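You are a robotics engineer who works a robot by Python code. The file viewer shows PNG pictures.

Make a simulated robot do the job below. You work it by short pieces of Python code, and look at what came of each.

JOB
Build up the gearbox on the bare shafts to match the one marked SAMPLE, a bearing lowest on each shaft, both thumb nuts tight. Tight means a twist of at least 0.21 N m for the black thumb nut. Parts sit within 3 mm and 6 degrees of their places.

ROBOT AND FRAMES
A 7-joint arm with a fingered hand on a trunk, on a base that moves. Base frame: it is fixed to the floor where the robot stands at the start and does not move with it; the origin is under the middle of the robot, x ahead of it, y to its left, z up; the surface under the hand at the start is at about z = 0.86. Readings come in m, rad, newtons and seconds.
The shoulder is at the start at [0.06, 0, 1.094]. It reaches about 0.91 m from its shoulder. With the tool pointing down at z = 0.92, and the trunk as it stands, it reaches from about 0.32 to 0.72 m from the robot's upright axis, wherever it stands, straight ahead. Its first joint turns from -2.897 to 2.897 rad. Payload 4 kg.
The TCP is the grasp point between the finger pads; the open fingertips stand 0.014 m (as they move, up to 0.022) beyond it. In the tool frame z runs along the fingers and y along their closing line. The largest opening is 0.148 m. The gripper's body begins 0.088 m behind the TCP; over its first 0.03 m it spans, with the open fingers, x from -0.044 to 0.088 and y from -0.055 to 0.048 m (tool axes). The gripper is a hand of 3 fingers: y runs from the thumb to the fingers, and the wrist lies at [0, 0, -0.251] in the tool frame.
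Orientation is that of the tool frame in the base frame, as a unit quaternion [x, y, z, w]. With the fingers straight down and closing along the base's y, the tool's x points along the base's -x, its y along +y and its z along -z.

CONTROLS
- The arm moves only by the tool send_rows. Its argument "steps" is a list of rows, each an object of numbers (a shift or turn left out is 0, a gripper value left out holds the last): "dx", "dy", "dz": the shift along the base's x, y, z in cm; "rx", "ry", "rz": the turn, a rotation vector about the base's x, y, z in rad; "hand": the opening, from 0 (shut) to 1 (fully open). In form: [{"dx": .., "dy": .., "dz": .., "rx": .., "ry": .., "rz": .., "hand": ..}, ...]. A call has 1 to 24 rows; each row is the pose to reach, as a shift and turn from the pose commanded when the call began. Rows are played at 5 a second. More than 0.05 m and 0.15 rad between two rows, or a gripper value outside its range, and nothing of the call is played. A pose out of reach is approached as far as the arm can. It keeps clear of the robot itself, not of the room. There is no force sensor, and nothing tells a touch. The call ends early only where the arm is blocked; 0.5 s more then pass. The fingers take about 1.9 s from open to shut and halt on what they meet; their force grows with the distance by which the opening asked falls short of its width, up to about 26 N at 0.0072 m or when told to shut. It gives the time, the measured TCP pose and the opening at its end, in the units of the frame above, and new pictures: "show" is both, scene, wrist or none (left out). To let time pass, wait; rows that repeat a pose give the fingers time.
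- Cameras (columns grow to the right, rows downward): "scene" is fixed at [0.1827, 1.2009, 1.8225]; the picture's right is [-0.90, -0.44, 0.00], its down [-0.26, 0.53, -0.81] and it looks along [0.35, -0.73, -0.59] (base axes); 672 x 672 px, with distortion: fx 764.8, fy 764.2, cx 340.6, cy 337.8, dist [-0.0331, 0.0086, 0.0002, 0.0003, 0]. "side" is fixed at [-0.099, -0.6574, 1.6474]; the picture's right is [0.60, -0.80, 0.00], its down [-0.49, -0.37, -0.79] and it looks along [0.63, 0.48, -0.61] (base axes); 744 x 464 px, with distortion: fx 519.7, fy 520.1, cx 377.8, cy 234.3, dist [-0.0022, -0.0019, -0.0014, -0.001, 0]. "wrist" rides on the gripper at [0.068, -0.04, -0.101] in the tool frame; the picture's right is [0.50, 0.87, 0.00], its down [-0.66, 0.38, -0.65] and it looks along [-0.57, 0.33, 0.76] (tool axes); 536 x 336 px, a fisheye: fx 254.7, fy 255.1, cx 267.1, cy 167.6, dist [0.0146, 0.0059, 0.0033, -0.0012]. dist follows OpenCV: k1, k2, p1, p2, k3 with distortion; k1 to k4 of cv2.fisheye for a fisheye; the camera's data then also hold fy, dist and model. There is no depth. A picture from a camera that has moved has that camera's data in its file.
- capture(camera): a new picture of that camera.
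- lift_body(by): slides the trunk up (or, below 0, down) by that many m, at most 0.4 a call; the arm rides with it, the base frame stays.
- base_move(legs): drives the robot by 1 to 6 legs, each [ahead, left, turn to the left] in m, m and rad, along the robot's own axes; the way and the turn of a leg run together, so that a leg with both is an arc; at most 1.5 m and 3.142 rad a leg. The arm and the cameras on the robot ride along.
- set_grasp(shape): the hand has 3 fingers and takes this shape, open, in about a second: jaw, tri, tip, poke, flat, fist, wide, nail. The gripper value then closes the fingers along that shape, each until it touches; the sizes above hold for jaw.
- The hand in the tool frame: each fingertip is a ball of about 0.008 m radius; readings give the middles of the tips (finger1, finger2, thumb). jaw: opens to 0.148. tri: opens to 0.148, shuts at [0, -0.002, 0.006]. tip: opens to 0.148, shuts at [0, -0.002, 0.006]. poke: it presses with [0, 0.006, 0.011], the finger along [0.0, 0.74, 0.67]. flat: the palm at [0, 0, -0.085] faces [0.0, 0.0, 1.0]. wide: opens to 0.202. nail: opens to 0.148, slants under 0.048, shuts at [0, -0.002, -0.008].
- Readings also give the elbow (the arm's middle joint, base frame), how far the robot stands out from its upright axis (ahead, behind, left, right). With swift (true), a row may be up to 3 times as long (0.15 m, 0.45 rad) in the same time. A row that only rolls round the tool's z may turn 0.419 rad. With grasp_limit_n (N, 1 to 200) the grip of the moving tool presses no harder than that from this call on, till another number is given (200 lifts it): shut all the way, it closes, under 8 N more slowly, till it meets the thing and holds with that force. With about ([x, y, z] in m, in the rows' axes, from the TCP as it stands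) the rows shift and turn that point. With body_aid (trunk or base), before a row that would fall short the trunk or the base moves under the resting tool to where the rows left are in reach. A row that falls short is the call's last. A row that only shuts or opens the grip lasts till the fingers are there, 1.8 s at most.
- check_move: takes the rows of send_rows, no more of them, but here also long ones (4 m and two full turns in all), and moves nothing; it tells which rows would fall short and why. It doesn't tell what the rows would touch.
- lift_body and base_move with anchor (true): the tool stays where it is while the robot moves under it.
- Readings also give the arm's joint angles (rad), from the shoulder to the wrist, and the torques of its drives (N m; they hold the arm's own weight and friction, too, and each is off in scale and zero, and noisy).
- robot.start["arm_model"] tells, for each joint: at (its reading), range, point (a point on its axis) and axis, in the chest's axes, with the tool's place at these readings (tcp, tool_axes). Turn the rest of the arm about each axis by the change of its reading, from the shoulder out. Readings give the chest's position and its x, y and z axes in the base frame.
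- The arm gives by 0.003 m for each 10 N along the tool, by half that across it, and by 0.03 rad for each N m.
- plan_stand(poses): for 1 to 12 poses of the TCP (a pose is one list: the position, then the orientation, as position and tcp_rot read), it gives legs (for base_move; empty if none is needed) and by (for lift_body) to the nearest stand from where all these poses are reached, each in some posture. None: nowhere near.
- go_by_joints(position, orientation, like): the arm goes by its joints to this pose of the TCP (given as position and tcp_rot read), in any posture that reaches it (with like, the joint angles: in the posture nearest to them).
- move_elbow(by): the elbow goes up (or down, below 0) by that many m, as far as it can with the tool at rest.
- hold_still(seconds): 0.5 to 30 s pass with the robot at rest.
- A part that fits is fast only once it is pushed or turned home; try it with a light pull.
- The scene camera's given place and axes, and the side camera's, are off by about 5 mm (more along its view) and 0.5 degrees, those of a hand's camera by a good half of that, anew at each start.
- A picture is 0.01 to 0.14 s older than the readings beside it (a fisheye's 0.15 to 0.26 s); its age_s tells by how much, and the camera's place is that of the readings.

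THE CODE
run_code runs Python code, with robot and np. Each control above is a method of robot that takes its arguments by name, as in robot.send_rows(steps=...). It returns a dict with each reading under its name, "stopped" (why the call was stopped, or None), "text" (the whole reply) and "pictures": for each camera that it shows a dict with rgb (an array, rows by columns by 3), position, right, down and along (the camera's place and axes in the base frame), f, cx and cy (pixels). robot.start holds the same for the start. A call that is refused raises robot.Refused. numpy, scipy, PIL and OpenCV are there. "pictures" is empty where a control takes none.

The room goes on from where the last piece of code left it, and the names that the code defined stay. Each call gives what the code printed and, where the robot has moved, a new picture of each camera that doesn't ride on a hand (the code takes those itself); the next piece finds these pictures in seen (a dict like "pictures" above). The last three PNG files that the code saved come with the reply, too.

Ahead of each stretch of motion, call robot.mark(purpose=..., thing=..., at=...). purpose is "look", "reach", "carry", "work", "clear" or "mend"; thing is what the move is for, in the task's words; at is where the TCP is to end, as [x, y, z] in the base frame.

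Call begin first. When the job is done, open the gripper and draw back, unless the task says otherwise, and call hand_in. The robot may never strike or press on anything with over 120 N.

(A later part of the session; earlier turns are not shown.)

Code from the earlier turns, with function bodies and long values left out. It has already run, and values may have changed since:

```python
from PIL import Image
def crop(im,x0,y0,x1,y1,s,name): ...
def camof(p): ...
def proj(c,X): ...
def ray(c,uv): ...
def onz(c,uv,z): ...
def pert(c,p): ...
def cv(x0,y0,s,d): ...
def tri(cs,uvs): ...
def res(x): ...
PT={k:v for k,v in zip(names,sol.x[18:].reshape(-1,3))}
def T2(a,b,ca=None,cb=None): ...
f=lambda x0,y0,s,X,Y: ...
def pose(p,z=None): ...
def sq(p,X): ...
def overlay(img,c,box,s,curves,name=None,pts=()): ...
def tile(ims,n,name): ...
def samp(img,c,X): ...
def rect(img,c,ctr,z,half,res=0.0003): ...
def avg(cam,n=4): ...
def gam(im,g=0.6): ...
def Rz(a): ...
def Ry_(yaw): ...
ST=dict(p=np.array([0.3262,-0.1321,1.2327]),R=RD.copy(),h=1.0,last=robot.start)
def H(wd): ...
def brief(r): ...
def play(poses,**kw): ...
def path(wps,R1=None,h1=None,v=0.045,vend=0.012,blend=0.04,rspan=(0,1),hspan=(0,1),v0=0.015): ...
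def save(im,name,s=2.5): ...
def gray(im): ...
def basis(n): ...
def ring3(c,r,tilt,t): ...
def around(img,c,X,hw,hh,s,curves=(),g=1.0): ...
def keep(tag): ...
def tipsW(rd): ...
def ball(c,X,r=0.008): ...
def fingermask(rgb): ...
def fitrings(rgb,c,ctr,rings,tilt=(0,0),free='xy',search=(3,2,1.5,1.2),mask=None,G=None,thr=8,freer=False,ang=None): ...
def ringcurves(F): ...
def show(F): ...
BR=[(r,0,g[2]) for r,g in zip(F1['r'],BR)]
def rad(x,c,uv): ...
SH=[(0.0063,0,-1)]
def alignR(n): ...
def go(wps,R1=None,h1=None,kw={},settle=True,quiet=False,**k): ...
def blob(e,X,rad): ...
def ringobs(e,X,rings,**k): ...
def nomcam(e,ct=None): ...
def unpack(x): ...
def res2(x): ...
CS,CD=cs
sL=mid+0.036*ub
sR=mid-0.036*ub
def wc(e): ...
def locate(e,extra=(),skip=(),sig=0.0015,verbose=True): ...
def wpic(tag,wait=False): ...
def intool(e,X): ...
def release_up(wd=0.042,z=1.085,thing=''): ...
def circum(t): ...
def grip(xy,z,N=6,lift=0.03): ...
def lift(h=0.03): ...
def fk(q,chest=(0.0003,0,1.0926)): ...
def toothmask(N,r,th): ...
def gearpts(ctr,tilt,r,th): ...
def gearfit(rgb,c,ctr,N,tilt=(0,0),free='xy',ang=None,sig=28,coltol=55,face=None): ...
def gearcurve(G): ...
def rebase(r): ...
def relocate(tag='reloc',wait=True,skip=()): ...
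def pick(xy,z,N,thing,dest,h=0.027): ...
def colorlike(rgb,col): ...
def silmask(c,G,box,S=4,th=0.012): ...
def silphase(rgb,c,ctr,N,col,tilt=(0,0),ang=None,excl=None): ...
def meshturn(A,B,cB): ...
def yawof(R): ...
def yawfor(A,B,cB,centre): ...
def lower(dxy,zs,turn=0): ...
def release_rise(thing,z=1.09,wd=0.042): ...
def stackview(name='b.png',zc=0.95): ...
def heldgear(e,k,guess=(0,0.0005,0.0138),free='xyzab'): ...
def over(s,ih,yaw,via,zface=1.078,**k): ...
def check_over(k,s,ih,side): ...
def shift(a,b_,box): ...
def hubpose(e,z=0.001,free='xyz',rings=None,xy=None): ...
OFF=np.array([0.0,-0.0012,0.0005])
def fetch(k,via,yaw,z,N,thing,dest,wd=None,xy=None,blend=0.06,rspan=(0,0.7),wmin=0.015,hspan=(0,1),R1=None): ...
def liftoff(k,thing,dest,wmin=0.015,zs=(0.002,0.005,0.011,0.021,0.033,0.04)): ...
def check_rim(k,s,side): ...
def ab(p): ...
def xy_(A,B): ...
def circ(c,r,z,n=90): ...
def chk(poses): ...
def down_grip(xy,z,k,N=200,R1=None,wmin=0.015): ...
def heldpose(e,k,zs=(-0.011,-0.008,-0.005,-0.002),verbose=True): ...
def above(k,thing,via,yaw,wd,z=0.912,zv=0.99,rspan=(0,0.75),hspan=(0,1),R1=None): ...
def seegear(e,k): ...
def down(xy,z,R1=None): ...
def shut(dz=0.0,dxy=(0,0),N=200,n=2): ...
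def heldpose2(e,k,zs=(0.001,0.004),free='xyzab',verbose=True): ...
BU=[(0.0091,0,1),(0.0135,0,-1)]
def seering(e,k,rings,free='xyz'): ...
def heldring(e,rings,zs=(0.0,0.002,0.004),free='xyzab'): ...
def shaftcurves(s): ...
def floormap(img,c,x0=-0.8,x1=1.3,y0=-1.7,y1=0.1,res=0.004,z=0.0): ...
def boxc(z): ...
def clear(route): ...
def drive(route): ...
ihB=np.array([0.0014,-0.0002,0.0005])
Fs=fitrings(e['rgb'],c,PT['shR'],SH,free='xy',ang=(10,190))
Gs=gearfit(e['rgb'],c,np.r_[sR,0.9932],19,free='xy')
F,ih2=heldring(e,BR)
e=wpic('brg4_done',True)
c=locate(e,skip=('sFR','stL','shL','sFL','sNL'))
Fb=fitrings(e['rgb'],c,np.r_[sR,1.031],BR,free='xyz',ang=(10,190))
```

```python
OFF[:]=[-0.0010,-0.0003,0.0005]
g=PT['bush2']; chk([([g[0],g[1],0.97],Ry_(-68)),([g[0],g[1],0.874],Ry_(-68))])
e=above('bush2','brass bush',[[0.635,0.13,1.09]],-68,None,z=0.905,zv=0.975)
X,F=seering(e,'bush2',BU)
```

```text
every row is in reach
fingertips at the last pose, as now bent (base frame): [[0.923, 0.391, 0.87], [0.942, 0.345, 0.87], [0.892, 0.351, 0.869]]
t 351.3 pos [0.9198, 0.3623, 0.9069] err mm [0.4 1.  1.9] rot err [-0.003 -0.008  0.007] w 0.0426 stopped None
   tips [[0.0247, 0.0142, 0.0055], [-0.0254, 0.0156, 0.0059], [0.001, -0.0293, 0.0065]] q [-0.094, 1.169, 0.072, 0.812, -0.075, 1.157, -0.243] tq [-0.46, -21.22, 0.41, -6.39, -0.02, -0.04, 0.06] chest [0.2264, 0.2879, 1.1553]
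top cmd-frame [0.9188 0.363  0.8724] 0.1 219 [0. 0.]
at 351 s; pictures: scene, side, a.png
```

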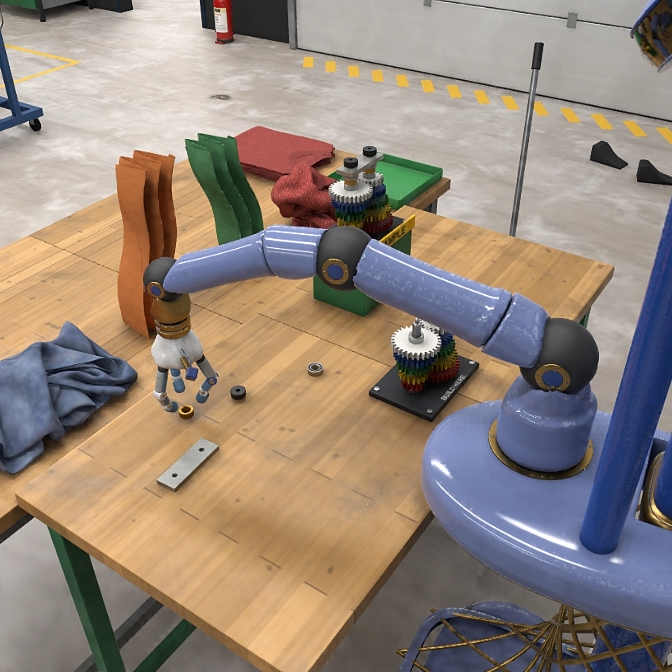

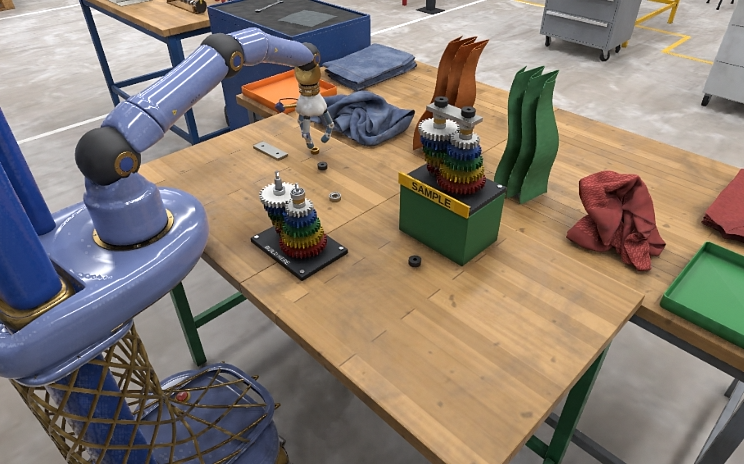

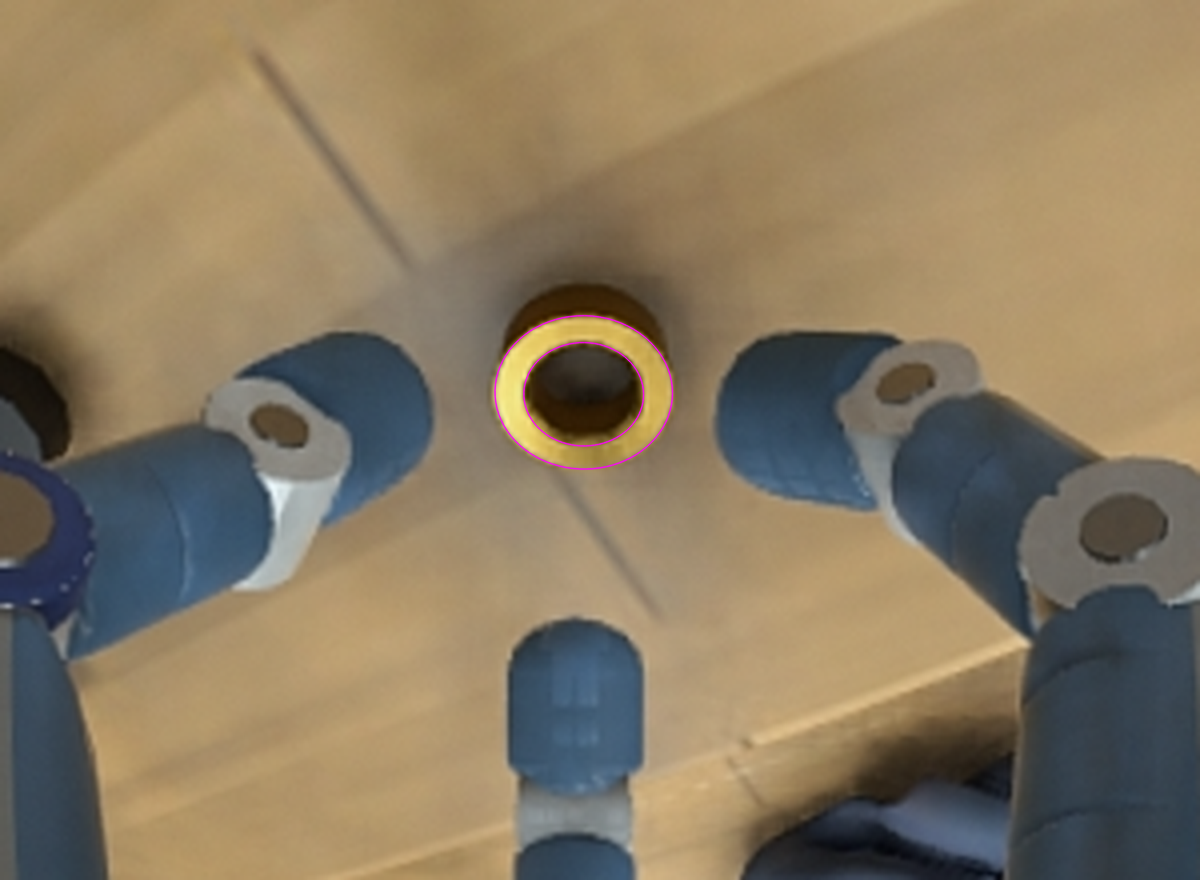

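```python
ps=path([[X[0],X[1],0.895],[X[0],X[1],0.8732]],None,None,blend=0.01,v0=0.010,vend=0.007); l=ps[-1]
r=play(ps+[(l[0],l[1],None),(l[0],l[1],0.0)]+[(l[0],l[1],None)]*2,grasp_limit_n=6); brief(r)
e=wpic('bush2_grip'); F,ih=heldring(e,BU)
assert ih[2]<0.0035 and r['gripper_width']>0.02
e=liftoff('bush2','brass bush',[sL[0],sL[1],1.018],wmin=0.018); F,ih=heldring(e,BU)
assert ih[2]<0.0035 and np.abs(F['tilt']).max()<0.08
OFF[:]=[-0.0013,-0.0010,0.0]; p=ST['p']; ih[2]=max(ih[2],0.001)
over(sL,ih,-68,[[p[0]-0.03,p[1]-0.02,0.97],[0.65,0.185,1.09]],zface=1.073,v=0.042,v0=0.011,vend=0.011)
assert ST['last']['gripper_width']>0.018
def check_ring(tag,s,side,rings,skip=()):
    e=wpic(tag,True); c=locate(e,skip=('st'+side,)+tuple(skip)); F,ih=heldring(e,rings)
    az=210+yawof(ST['R'])
    Fs=fitrings(e['rgb'],c,PT['sh'+side],SH,free='xy',ang=(az-90,az+90)); print('shoulder',((Fs['c'][:2]-s)*1000).round(1),round(Fs['med'],2),Fs['n'])
    print('offset',((F['c'][:2]-s)*1000).round(1),F['c'][2])
    overlay(e['rgb'],c,(110,20,400,200),4.5,ringcurves(F)+shaftcurves(s),'a.png',pts=[PT[k] for k in ('sFR','sNR','sFL','sNL','stL','stR')]); return e,c,F,ih
e,c,F,ih=check_ring('bush2_over',sL,'L',BU,skip=('sFR','sFL','sNL'))
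```

```text
t 354.2 pos [0.9188, 0.3642, 0.8741] err mm [-0.   1.2  0.9] rot err [-0.004 -0.007  0.007] w 0.0246 stopped None
   tips [[0.0168, 0.0103, 0.0052], [-0.0165, 0.0092, 0.0051], [0.0002, -0.0174, 0.0055]] q [-0.098, 1.222, 0.07, 0.806, -0.077, 1.11, -0.239] tq [-0.39, -20.63, 0.16, -6.96, -0.06, -0.02, 0.0] chest [0.2264, 0.2879, 1.1553]
top in hand mm [1.  0.2 0. ] tilt [-0.008  0.018] med 0.1 n 186 circ [0.4 1.3]
t 355.9 pos [0.9188, 0.3638, 0.9153] err mm [-0.   0.8  2.1] rot err [-0.003 -0.008  0.007] w 0.0246 stopped None
   tips [[0.0168, 0.0103, 0.0052], [-0.0165, 0.0092, 0.0051], [0.0002, -0.0174, 0.0055]] q [-0.098, 1.157, 0.072, 0.812, -0.073, 1.171, -0.241] tq [-0.15, -20.75, 0.45, -6.98, -0.02, 0.07, 0.03] chest [0.2265, 0.2879, 1.1553]
circum (array([0.0004, 0.0013]), np.float64(0.018687836695146388))
top in hand mm [ 1.2  0.  -0.1] tilt [-0.015  0.026] med 0.19 n 184 circ [0.4 1.3]
t 359.4 pos [0.5614, 0.1278, 1.0752] err mm [1.  1.1 1.2] rot err [-0.002 -0.006  0.007] w 0.0 stopped None
   tips [[0.0066, 0.0037, 0.0067], [-0.0059, 0.0029, 0.0068], [0.0002, -0.0079, 0.0061]] q [0.431, -0.005, -0.096, 2.22, 0.002, 0.922, -0.925] tq [-0.76, -7.4, 0.32, -5.93, -0.13, -0.06, 0.08] chest [0.2263, 0.2878, 1.1553]
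Traceback (most recent call last):
  File "code146", line 9, in <module>
    assert ST['last']['gripper_width']>0.018
           ^^^^^^^^^^^^^^^^^^^^^^^^^^^^^^^^^
AssertionError
at 359 s; pictures: scene, side, a.png
```

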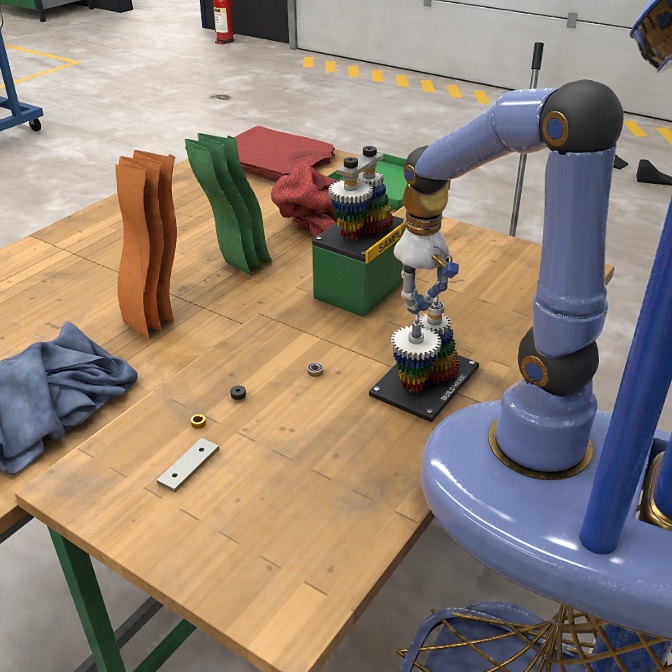

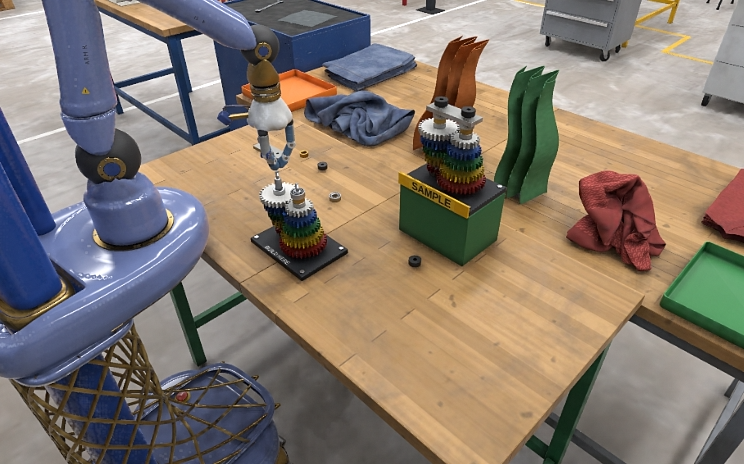

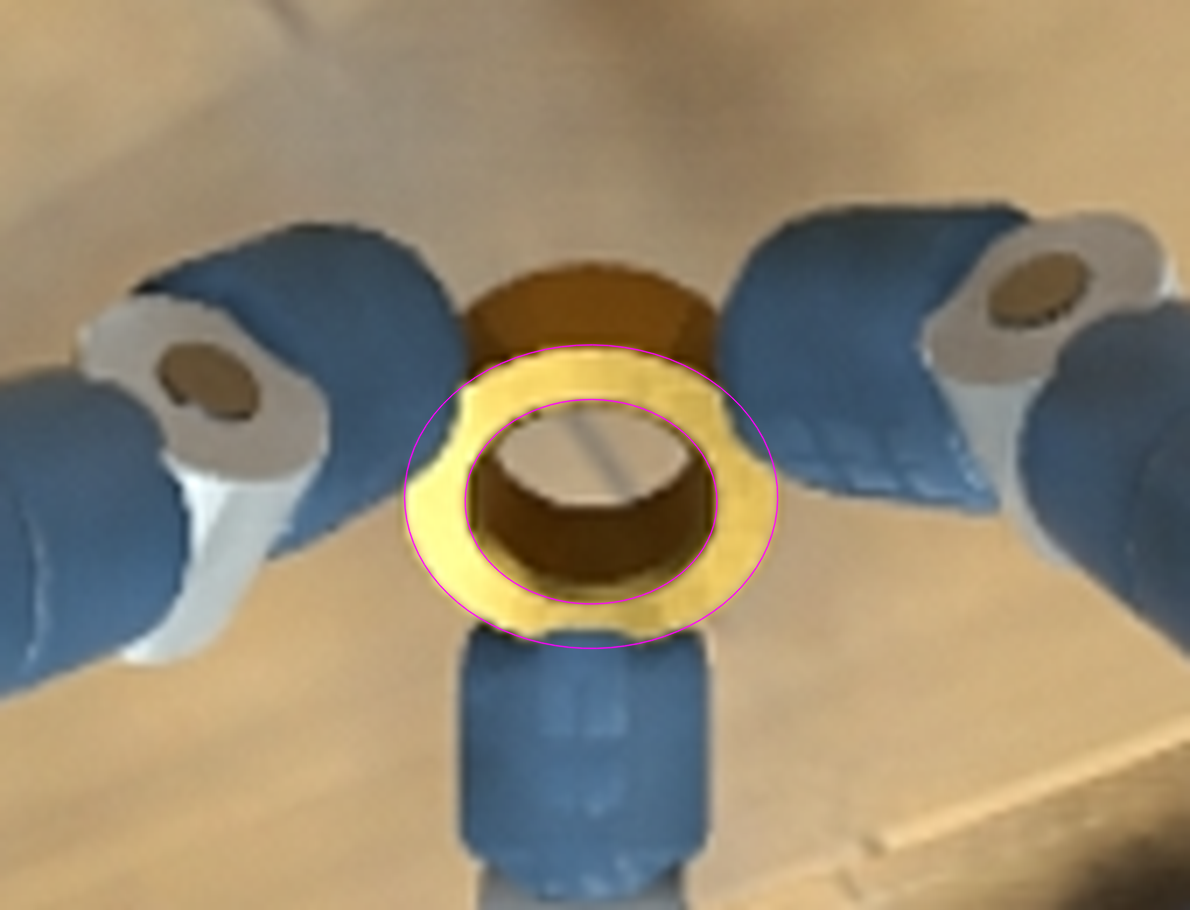

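```python
S=seen['scene']['rgb']; D=seen['side']['rgb']
X0=np.ravel(onz(CS,np.array([198.,419.]),0.873))
Fa=fitrings(S,CS,X0,BU,free='xy',search=(3,2,1.2)); Fb=fitrings(D,CD,Fa['c'],BU,free='xy',search=(2,1.2)); print(Fa['c'],Fa['med'],Fa['n'],Fb['c'],Fb['med'],Fb['n'])
tile([around(S,CS,Fa['c'],30,25,10,ringcurves(Fa)),around(D,CD,Fa['c'],30,25,10,ringcurves(Fa))],2,'b.png')
PT['bush2']=Fa['c'].copy()
OFF[:]=[-0.0004,-0.0015,0.0005]
xy=PT['bush2'][:2]-OFF[:2]
robot.mark(purpose='mend',thing='brass bush',at=[float(xy[0]),float(xy[1]),0.874])
go([[0.575,0.138,1.083],[0.65,0.19,1.08],[xy[0],xy[1],0.97],[xy[0],xy[1],0.905]],Ry_(-68),H(0.040),blend=0.06,v0=0.015,vend=0.012,settle=True)
e=wpic('bush2_above2'); X,F=seering(e,'bush2',BU)
```

```text
[0.8833 0.3734 0.873 ] 0.10052179571056225 240 [0.8841 0.3752 0.873 ] 0.216598159915734 240
t 362.7 pos [0.883, 0.3742, 0.9062] err mm [-0.7 -0.7  1.2] rot err [-0.004 -0.007  0.007] w 0.0401 stopped None
   tips [[0.0249, 0.0137, 0.0056], [-0.0241, 0.0134, 0.0056], [0.0, -0.0281, 0.0065]] q [-0.108, 1.035, 0.086, 1.089, -0.089, 1.018, -0.199] tq [0.0, -20.25, 0.67, -6.29, -0.02, -0.08, 0.02] chest [0.2263, 0.2879, 1.1553]
top cmd-frame [0.8836 0.3756 0.8737] 0.1 225 [0. 0.]
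at 363 s; pictures: scene, side, b.png, a.png
```

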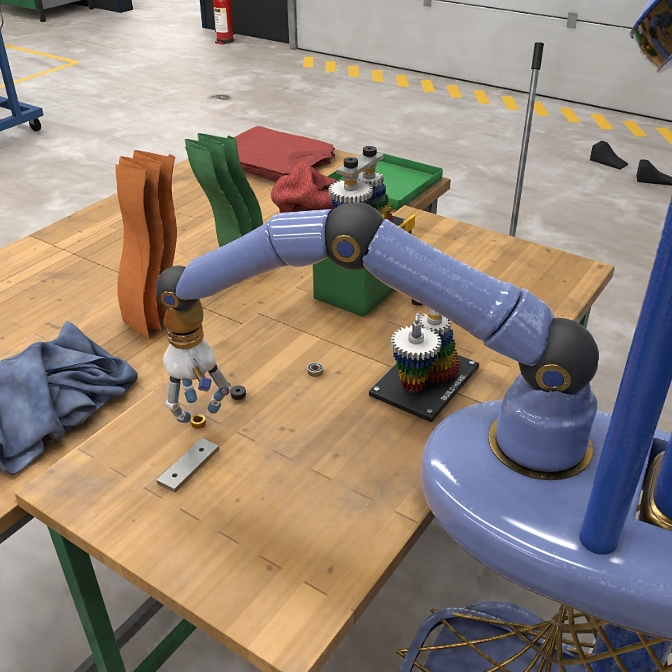

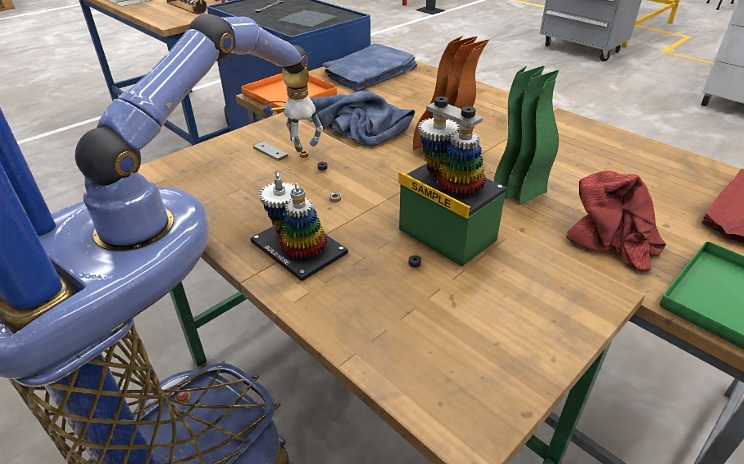

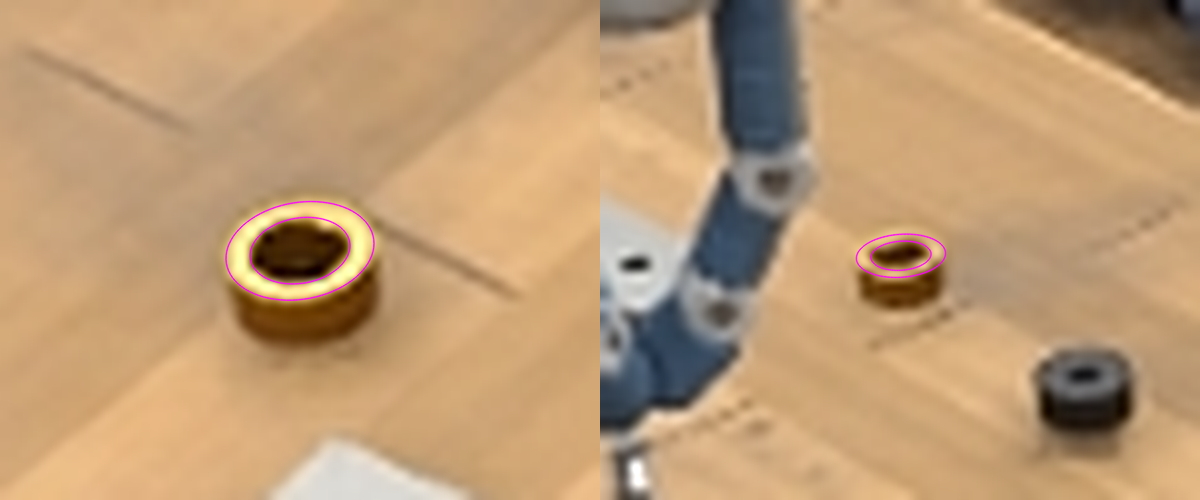

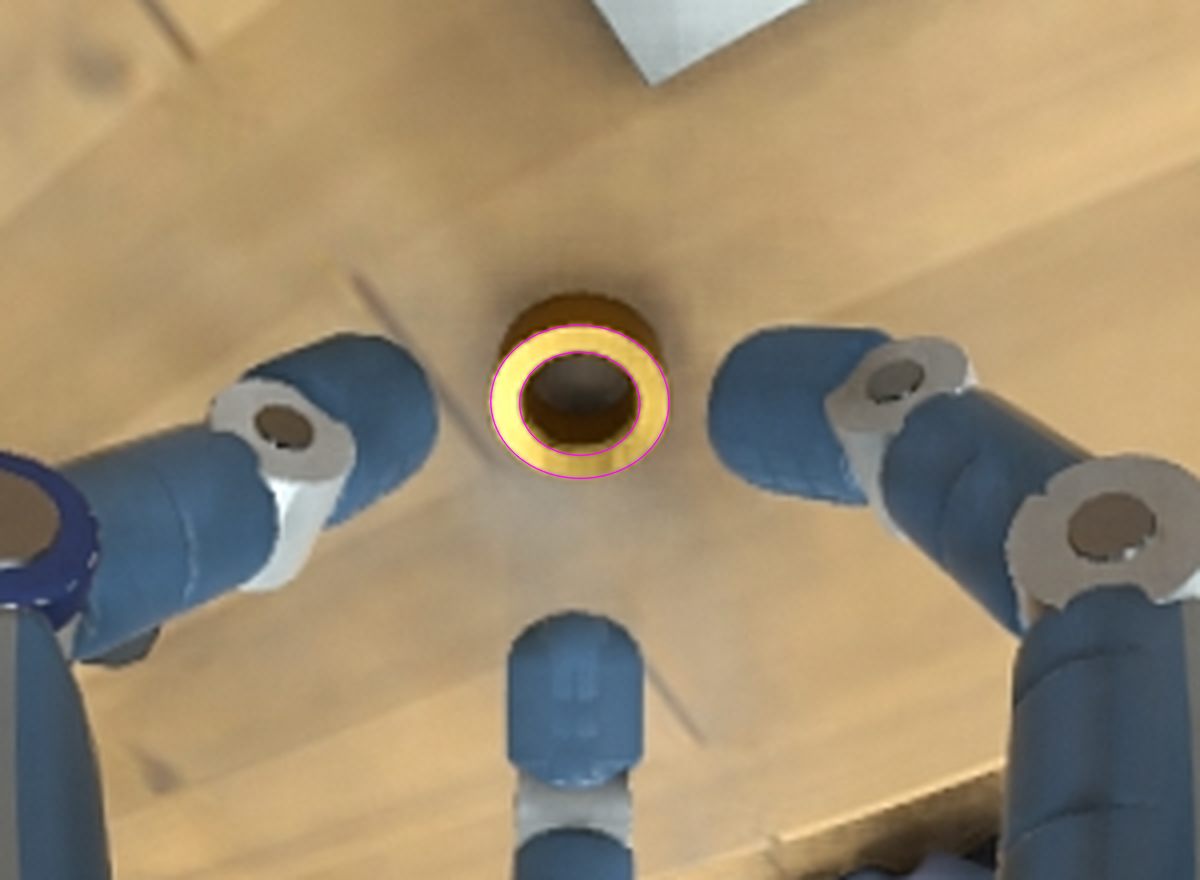

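```python
ps=path([[X[0],X[1]-0.0003,0.895],[X[0],X[1]-0.0003,0.8747]],None,None,blend=0.01,v0=0.010,vend=0.007); l=ps[-1]
r=play(ps+[(l[0],l[1],None),(l[0],l[1],0.0)]+[(l[0],l[1],None)]*3,grasp_limit_n=5.5); brief(r)
e=wpic('bush2_grip2'); F,ih=heldring(e,BU)
assert ih[2]<0.0035 and r['gripper_width']>0.02
e=liftoff('bush2','brass bush',[sL[0],sL[1],1.018],wmin=0.018,zs=(0.002,0.005,0.011,0.019,0.027,0.032)); F,ih=heldring(e,BU)
```

```text
t 365.4 pos [0.8833, 0.3766, 0.8763] err mm [-0.3  1.3  1.6] rot err [-0.003 -0.008  0.007] w 0.0211 stopped None
   tips [[0.0153, 0.0099, 0.0066], [-0.0157, 0.0099, 0.0065], [-0.0001, -0.0203, 0.0061]] q [-0.11, 1.086, 0.082, 1.087, -0.091, 0.967, -0.195] tq [-0.23, -20.27, 0.54, -6.62, -0.04, 0.04, 0.09] chest [0.2265, 0.2879, 1.1553]
top in hand mm [ 1.5 -1.1  1. ] tilt [0.013 0.   ] med 0.1 n 187 circ [-0.2 -1.2]
t 366.9 pos [0.8834, 0.3765, 0.9088] err mm [-0.2  1.2  2.1] rot err [-0.003 -0.008  0.007] w 0.0211 stopped None
   tips [[0.0153, 0.0099, 0.0066], [-0.0157, 0.0099, 0.0065], [-0.0001, -0.0203, 0.0061]] q [-0.11, 1.028, 0.086, 1.093, -0.087, 1.018, -0.197] tq [-0.39, -19.47, 0.43, -6.65, -0.03, 0.07, 0.06] chest [0.2264, 0.2879, 1.1553]
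circum (array([-0.0002, -0.0012]), np.float64(0.019077745530983896))
top in hand mm [ 1.7 -1.2  0.8] tilt [0.013 0.001] med 0.19 n 186 circ [-0.2 -1.2]
at 367 s; pictures: scene, side, a.png
```

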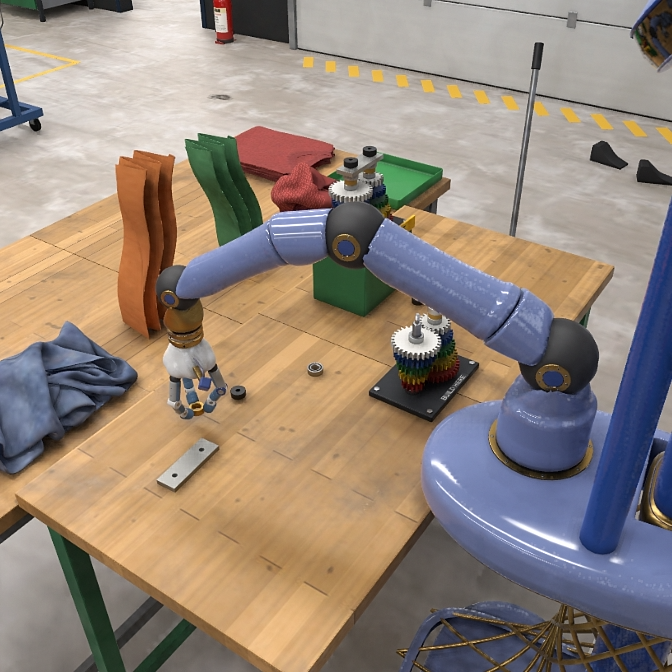

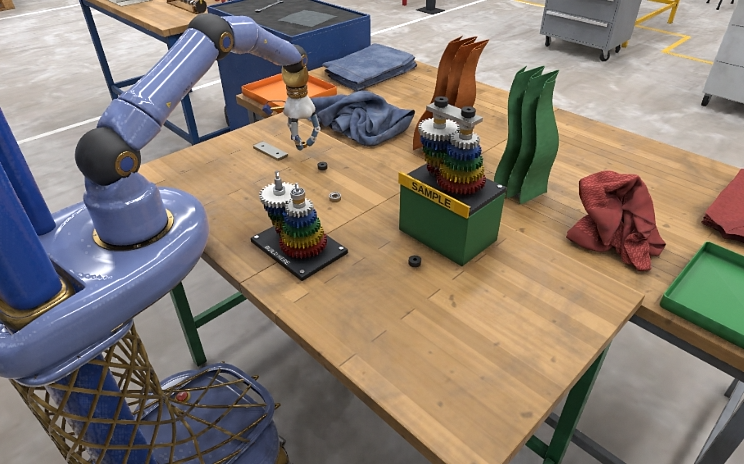

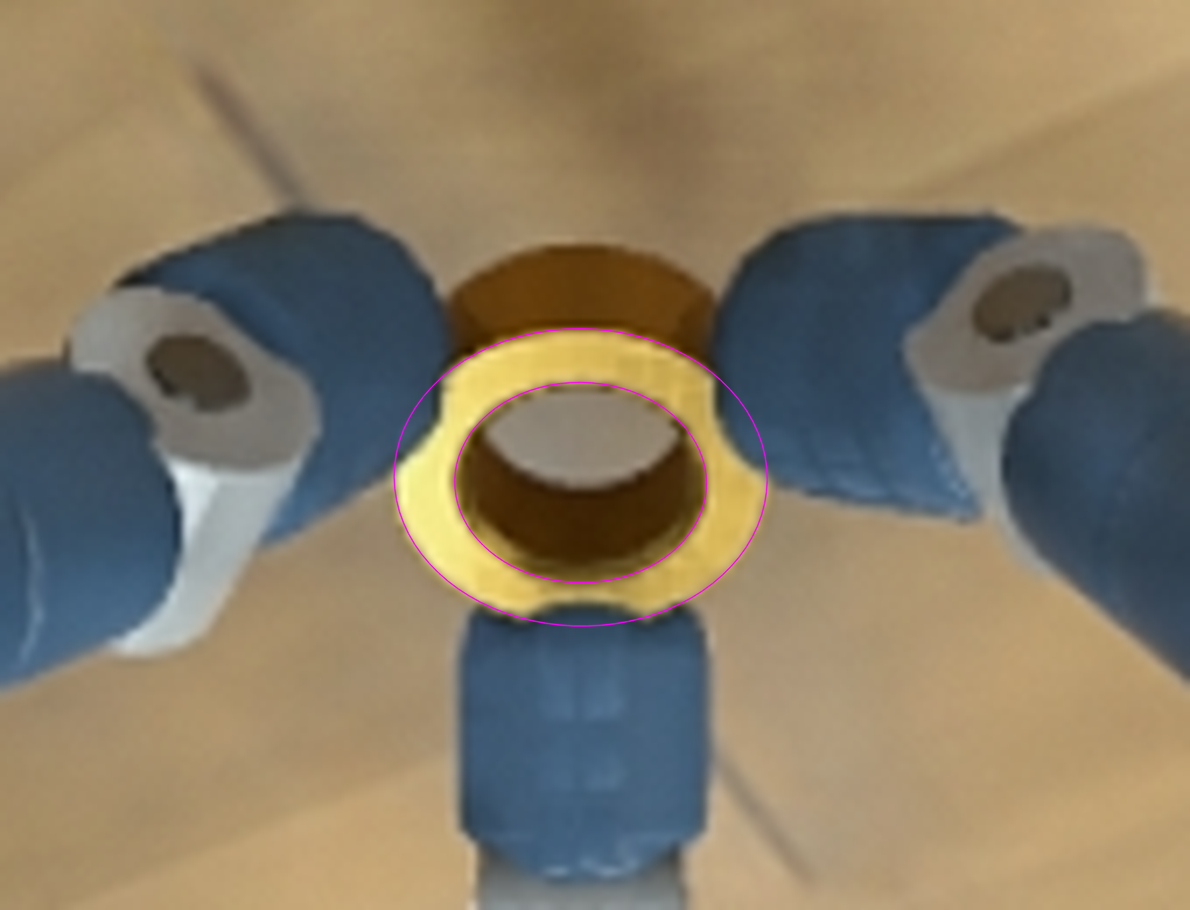

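```python
def check_ring(tag,s,side,rings,skip=()):
    e=wpic(tag,True); c=locate(e,skip=('st'+side,)+tuple(skip)); F,ih=heldring(e,rings)
    az=210+yawof(ST['R'])
    Fs=fitrings(e['rgb'],c,PT['sh'+side],SH,free='xy',ang=(az-90,az+90)); print('shoulder',((Fs['c'][:2]-s)*1000).round(1),round(Fs['med'],2),Fs['n'])
    print('offset',((F['c'][:2]-s)*1000).round(1),F['c'][2])
    overlay(e['rgb'],c,(110,20,400,200),4.5,ringcurves(F)+shaftcurves(s),'a.png',pts=[PT[k] for k in ('sFR','sNR','sFL','sNL','stL','stR')]); return e,c,F,ih
OFF[:]=[-0.0010,-0.0008,0.0]; ih=np.array([0.0012,-0.0012,0.0012])
over(sL,ih,-68,[[0.705,0.24,0.925],[0.645,0.19,1.09]],zface=1.073,v=0.03,v0=0.008,vend=0.010)
assert ST['last']['gripper_width']>0.018
e,c,F,ih=check_ring('bush2_over',sL,'L',BU,skip=('sFR','sFL','sNL'))
```

```text
t 371.3 pos [0.5618, 0.1283, 1.0749] err mm [0.5 1.4 0.7] rot err [-0.002 -0.006  0.007] w 0.0212 stopped None
   tips [[0.0153, 0.0099, 0.0066], [-0.0157, 0.0099, 0.0065], [-0.0001, -0.0203, 0.0061]] q [0.52, -0.002, -0.007, 2.217, 0.003, 0.923, -0.925] tq [-0.57, -7.4, 0.11, -6.42, -0.15, 0.01, 0.09] chest [0.2265, 0.2878, 1.1552]
loc dpos mm [ 0.4 -1.4 -1.2] drot [-0.0042 -0.0065  0.0036] {'sNR': 0.0, 'shL': 0.0}
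top in hand mm [ 1.9 -1.3  0.7] tilt [-0.002  0.   ] med 0.17 n 182 circ [-0.2 -1.2]
shoulder [0.2 0.1] 0.19 102
offset [ 1.8 -0.3] 1.0728549866971524
at 372 s; pictures: scene, side, a.png
```

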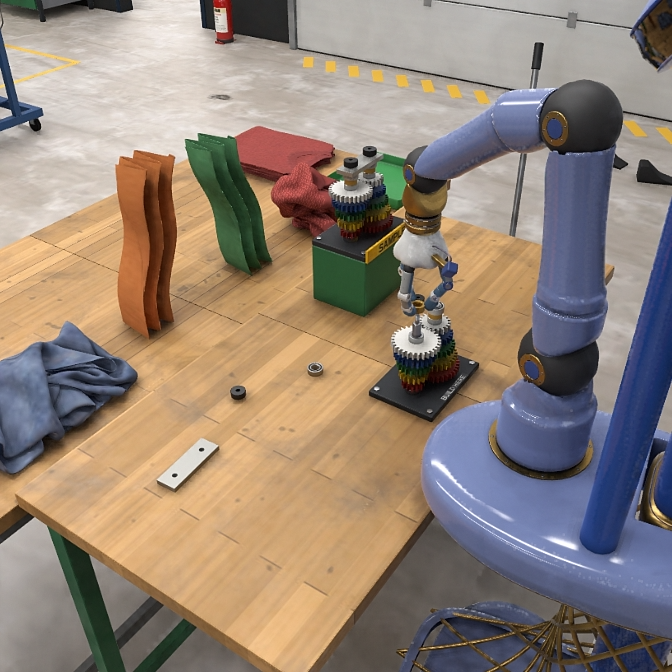

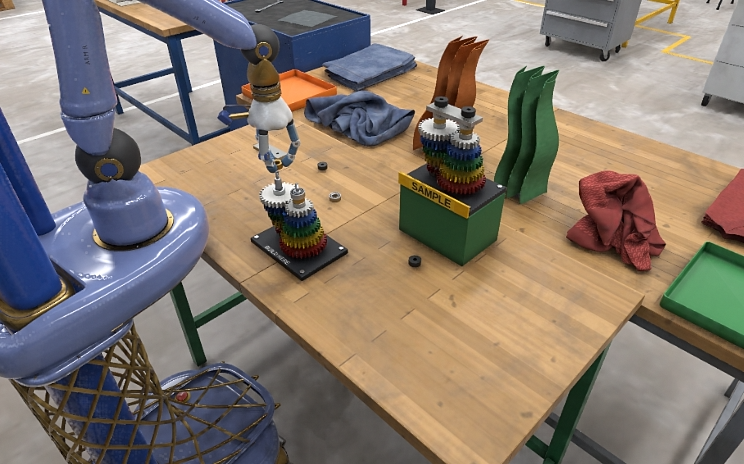

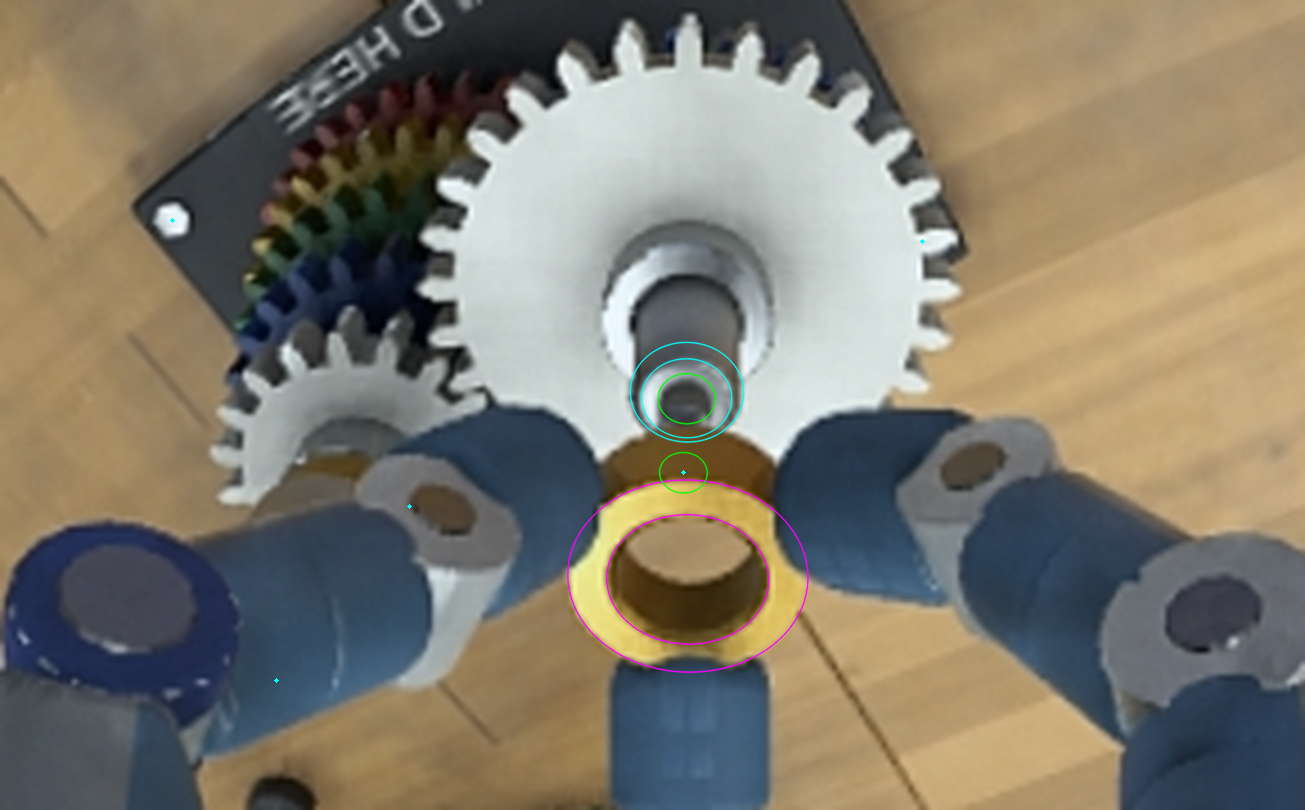

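```python
r=lower(np.array([-0.0013,0.0002]),[1.065,1.056,1.049,1.044,1.038,1.029,1.023,1.0195])
e=wpic('bush2_low'); F,ih2=heldring(e,BU,free='xyz'); Image.open('a.png').save('c.png')
assert r['position'][2]<1.024 and abs(ih2[2]-ih[2])<0.003
p0=ST['p'].copy()
robot.mark(purpose='clear',thing='brass bush',at=[float(p0[0]),float(p0[1]),1.085])
play([(p0,ST['R'],H(0.044))])
OFF[:]=[-0.0004,-0.0010,0.0005]
e=above('brg3','bearing',[[p0[0],p0[1],1.095],[0.68,0.135,1.085]],-68,None,z=0.905,zv=0.975)
X,F=seering(e,'brg3',BR); stackview(zc=0.99)
```

```text
t 373.6 pos [0.5601, 0.1268, 1.0228] err mm [ 0.1 -0.3  3.3] rot err [-0.004 -0.007  0.007] w 0.0211 stopped None
   tips [[0.0162, 0.009, 0.0065], [-0.0146, 0.0081, 0.0066], [-0.0001, -0.0203, 0.0061]] q [0.515, 0.098, -0.01, 2.3, 0.003, 0.738, -0.923] tq [-0.27, -8.43, 0.11, -4.85, 0.0, 0.2, 0.04] chest [0.2263, 0.2877, 1.1553]
top in hand mm [ 2.  -1.7  0.6] tilt [0. 0.] med 0.11 n 126 circ [ 1.1 -1.8]
t 377.8 pos [0.7614, 0.1445, 0.906] err mm [0.3 1.  1. ] rot err [-0.004 -0.007  0.007] w 0.0433 stopped None
   tips [[0.0265, 0.0156, 0.0056], [-0.0259, 0.0148, 0.0066], [0.0001, -0.0303, 0.0058]] q [0.325, 0.744, 0.049, 1.684, -0.051, 0.71, -0.648] tq [0.01, -16.49, 0.28, -5.31, -0.06, -0.06, 0.08] chest [0.2264, 0.2878, 1.1553]
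top cmd-frame [0.7609 0.1439 0.8725] 0.2 478 [0. 0.]
at 378 s; pictures: scene, side, c.png, a.png, b.png
```

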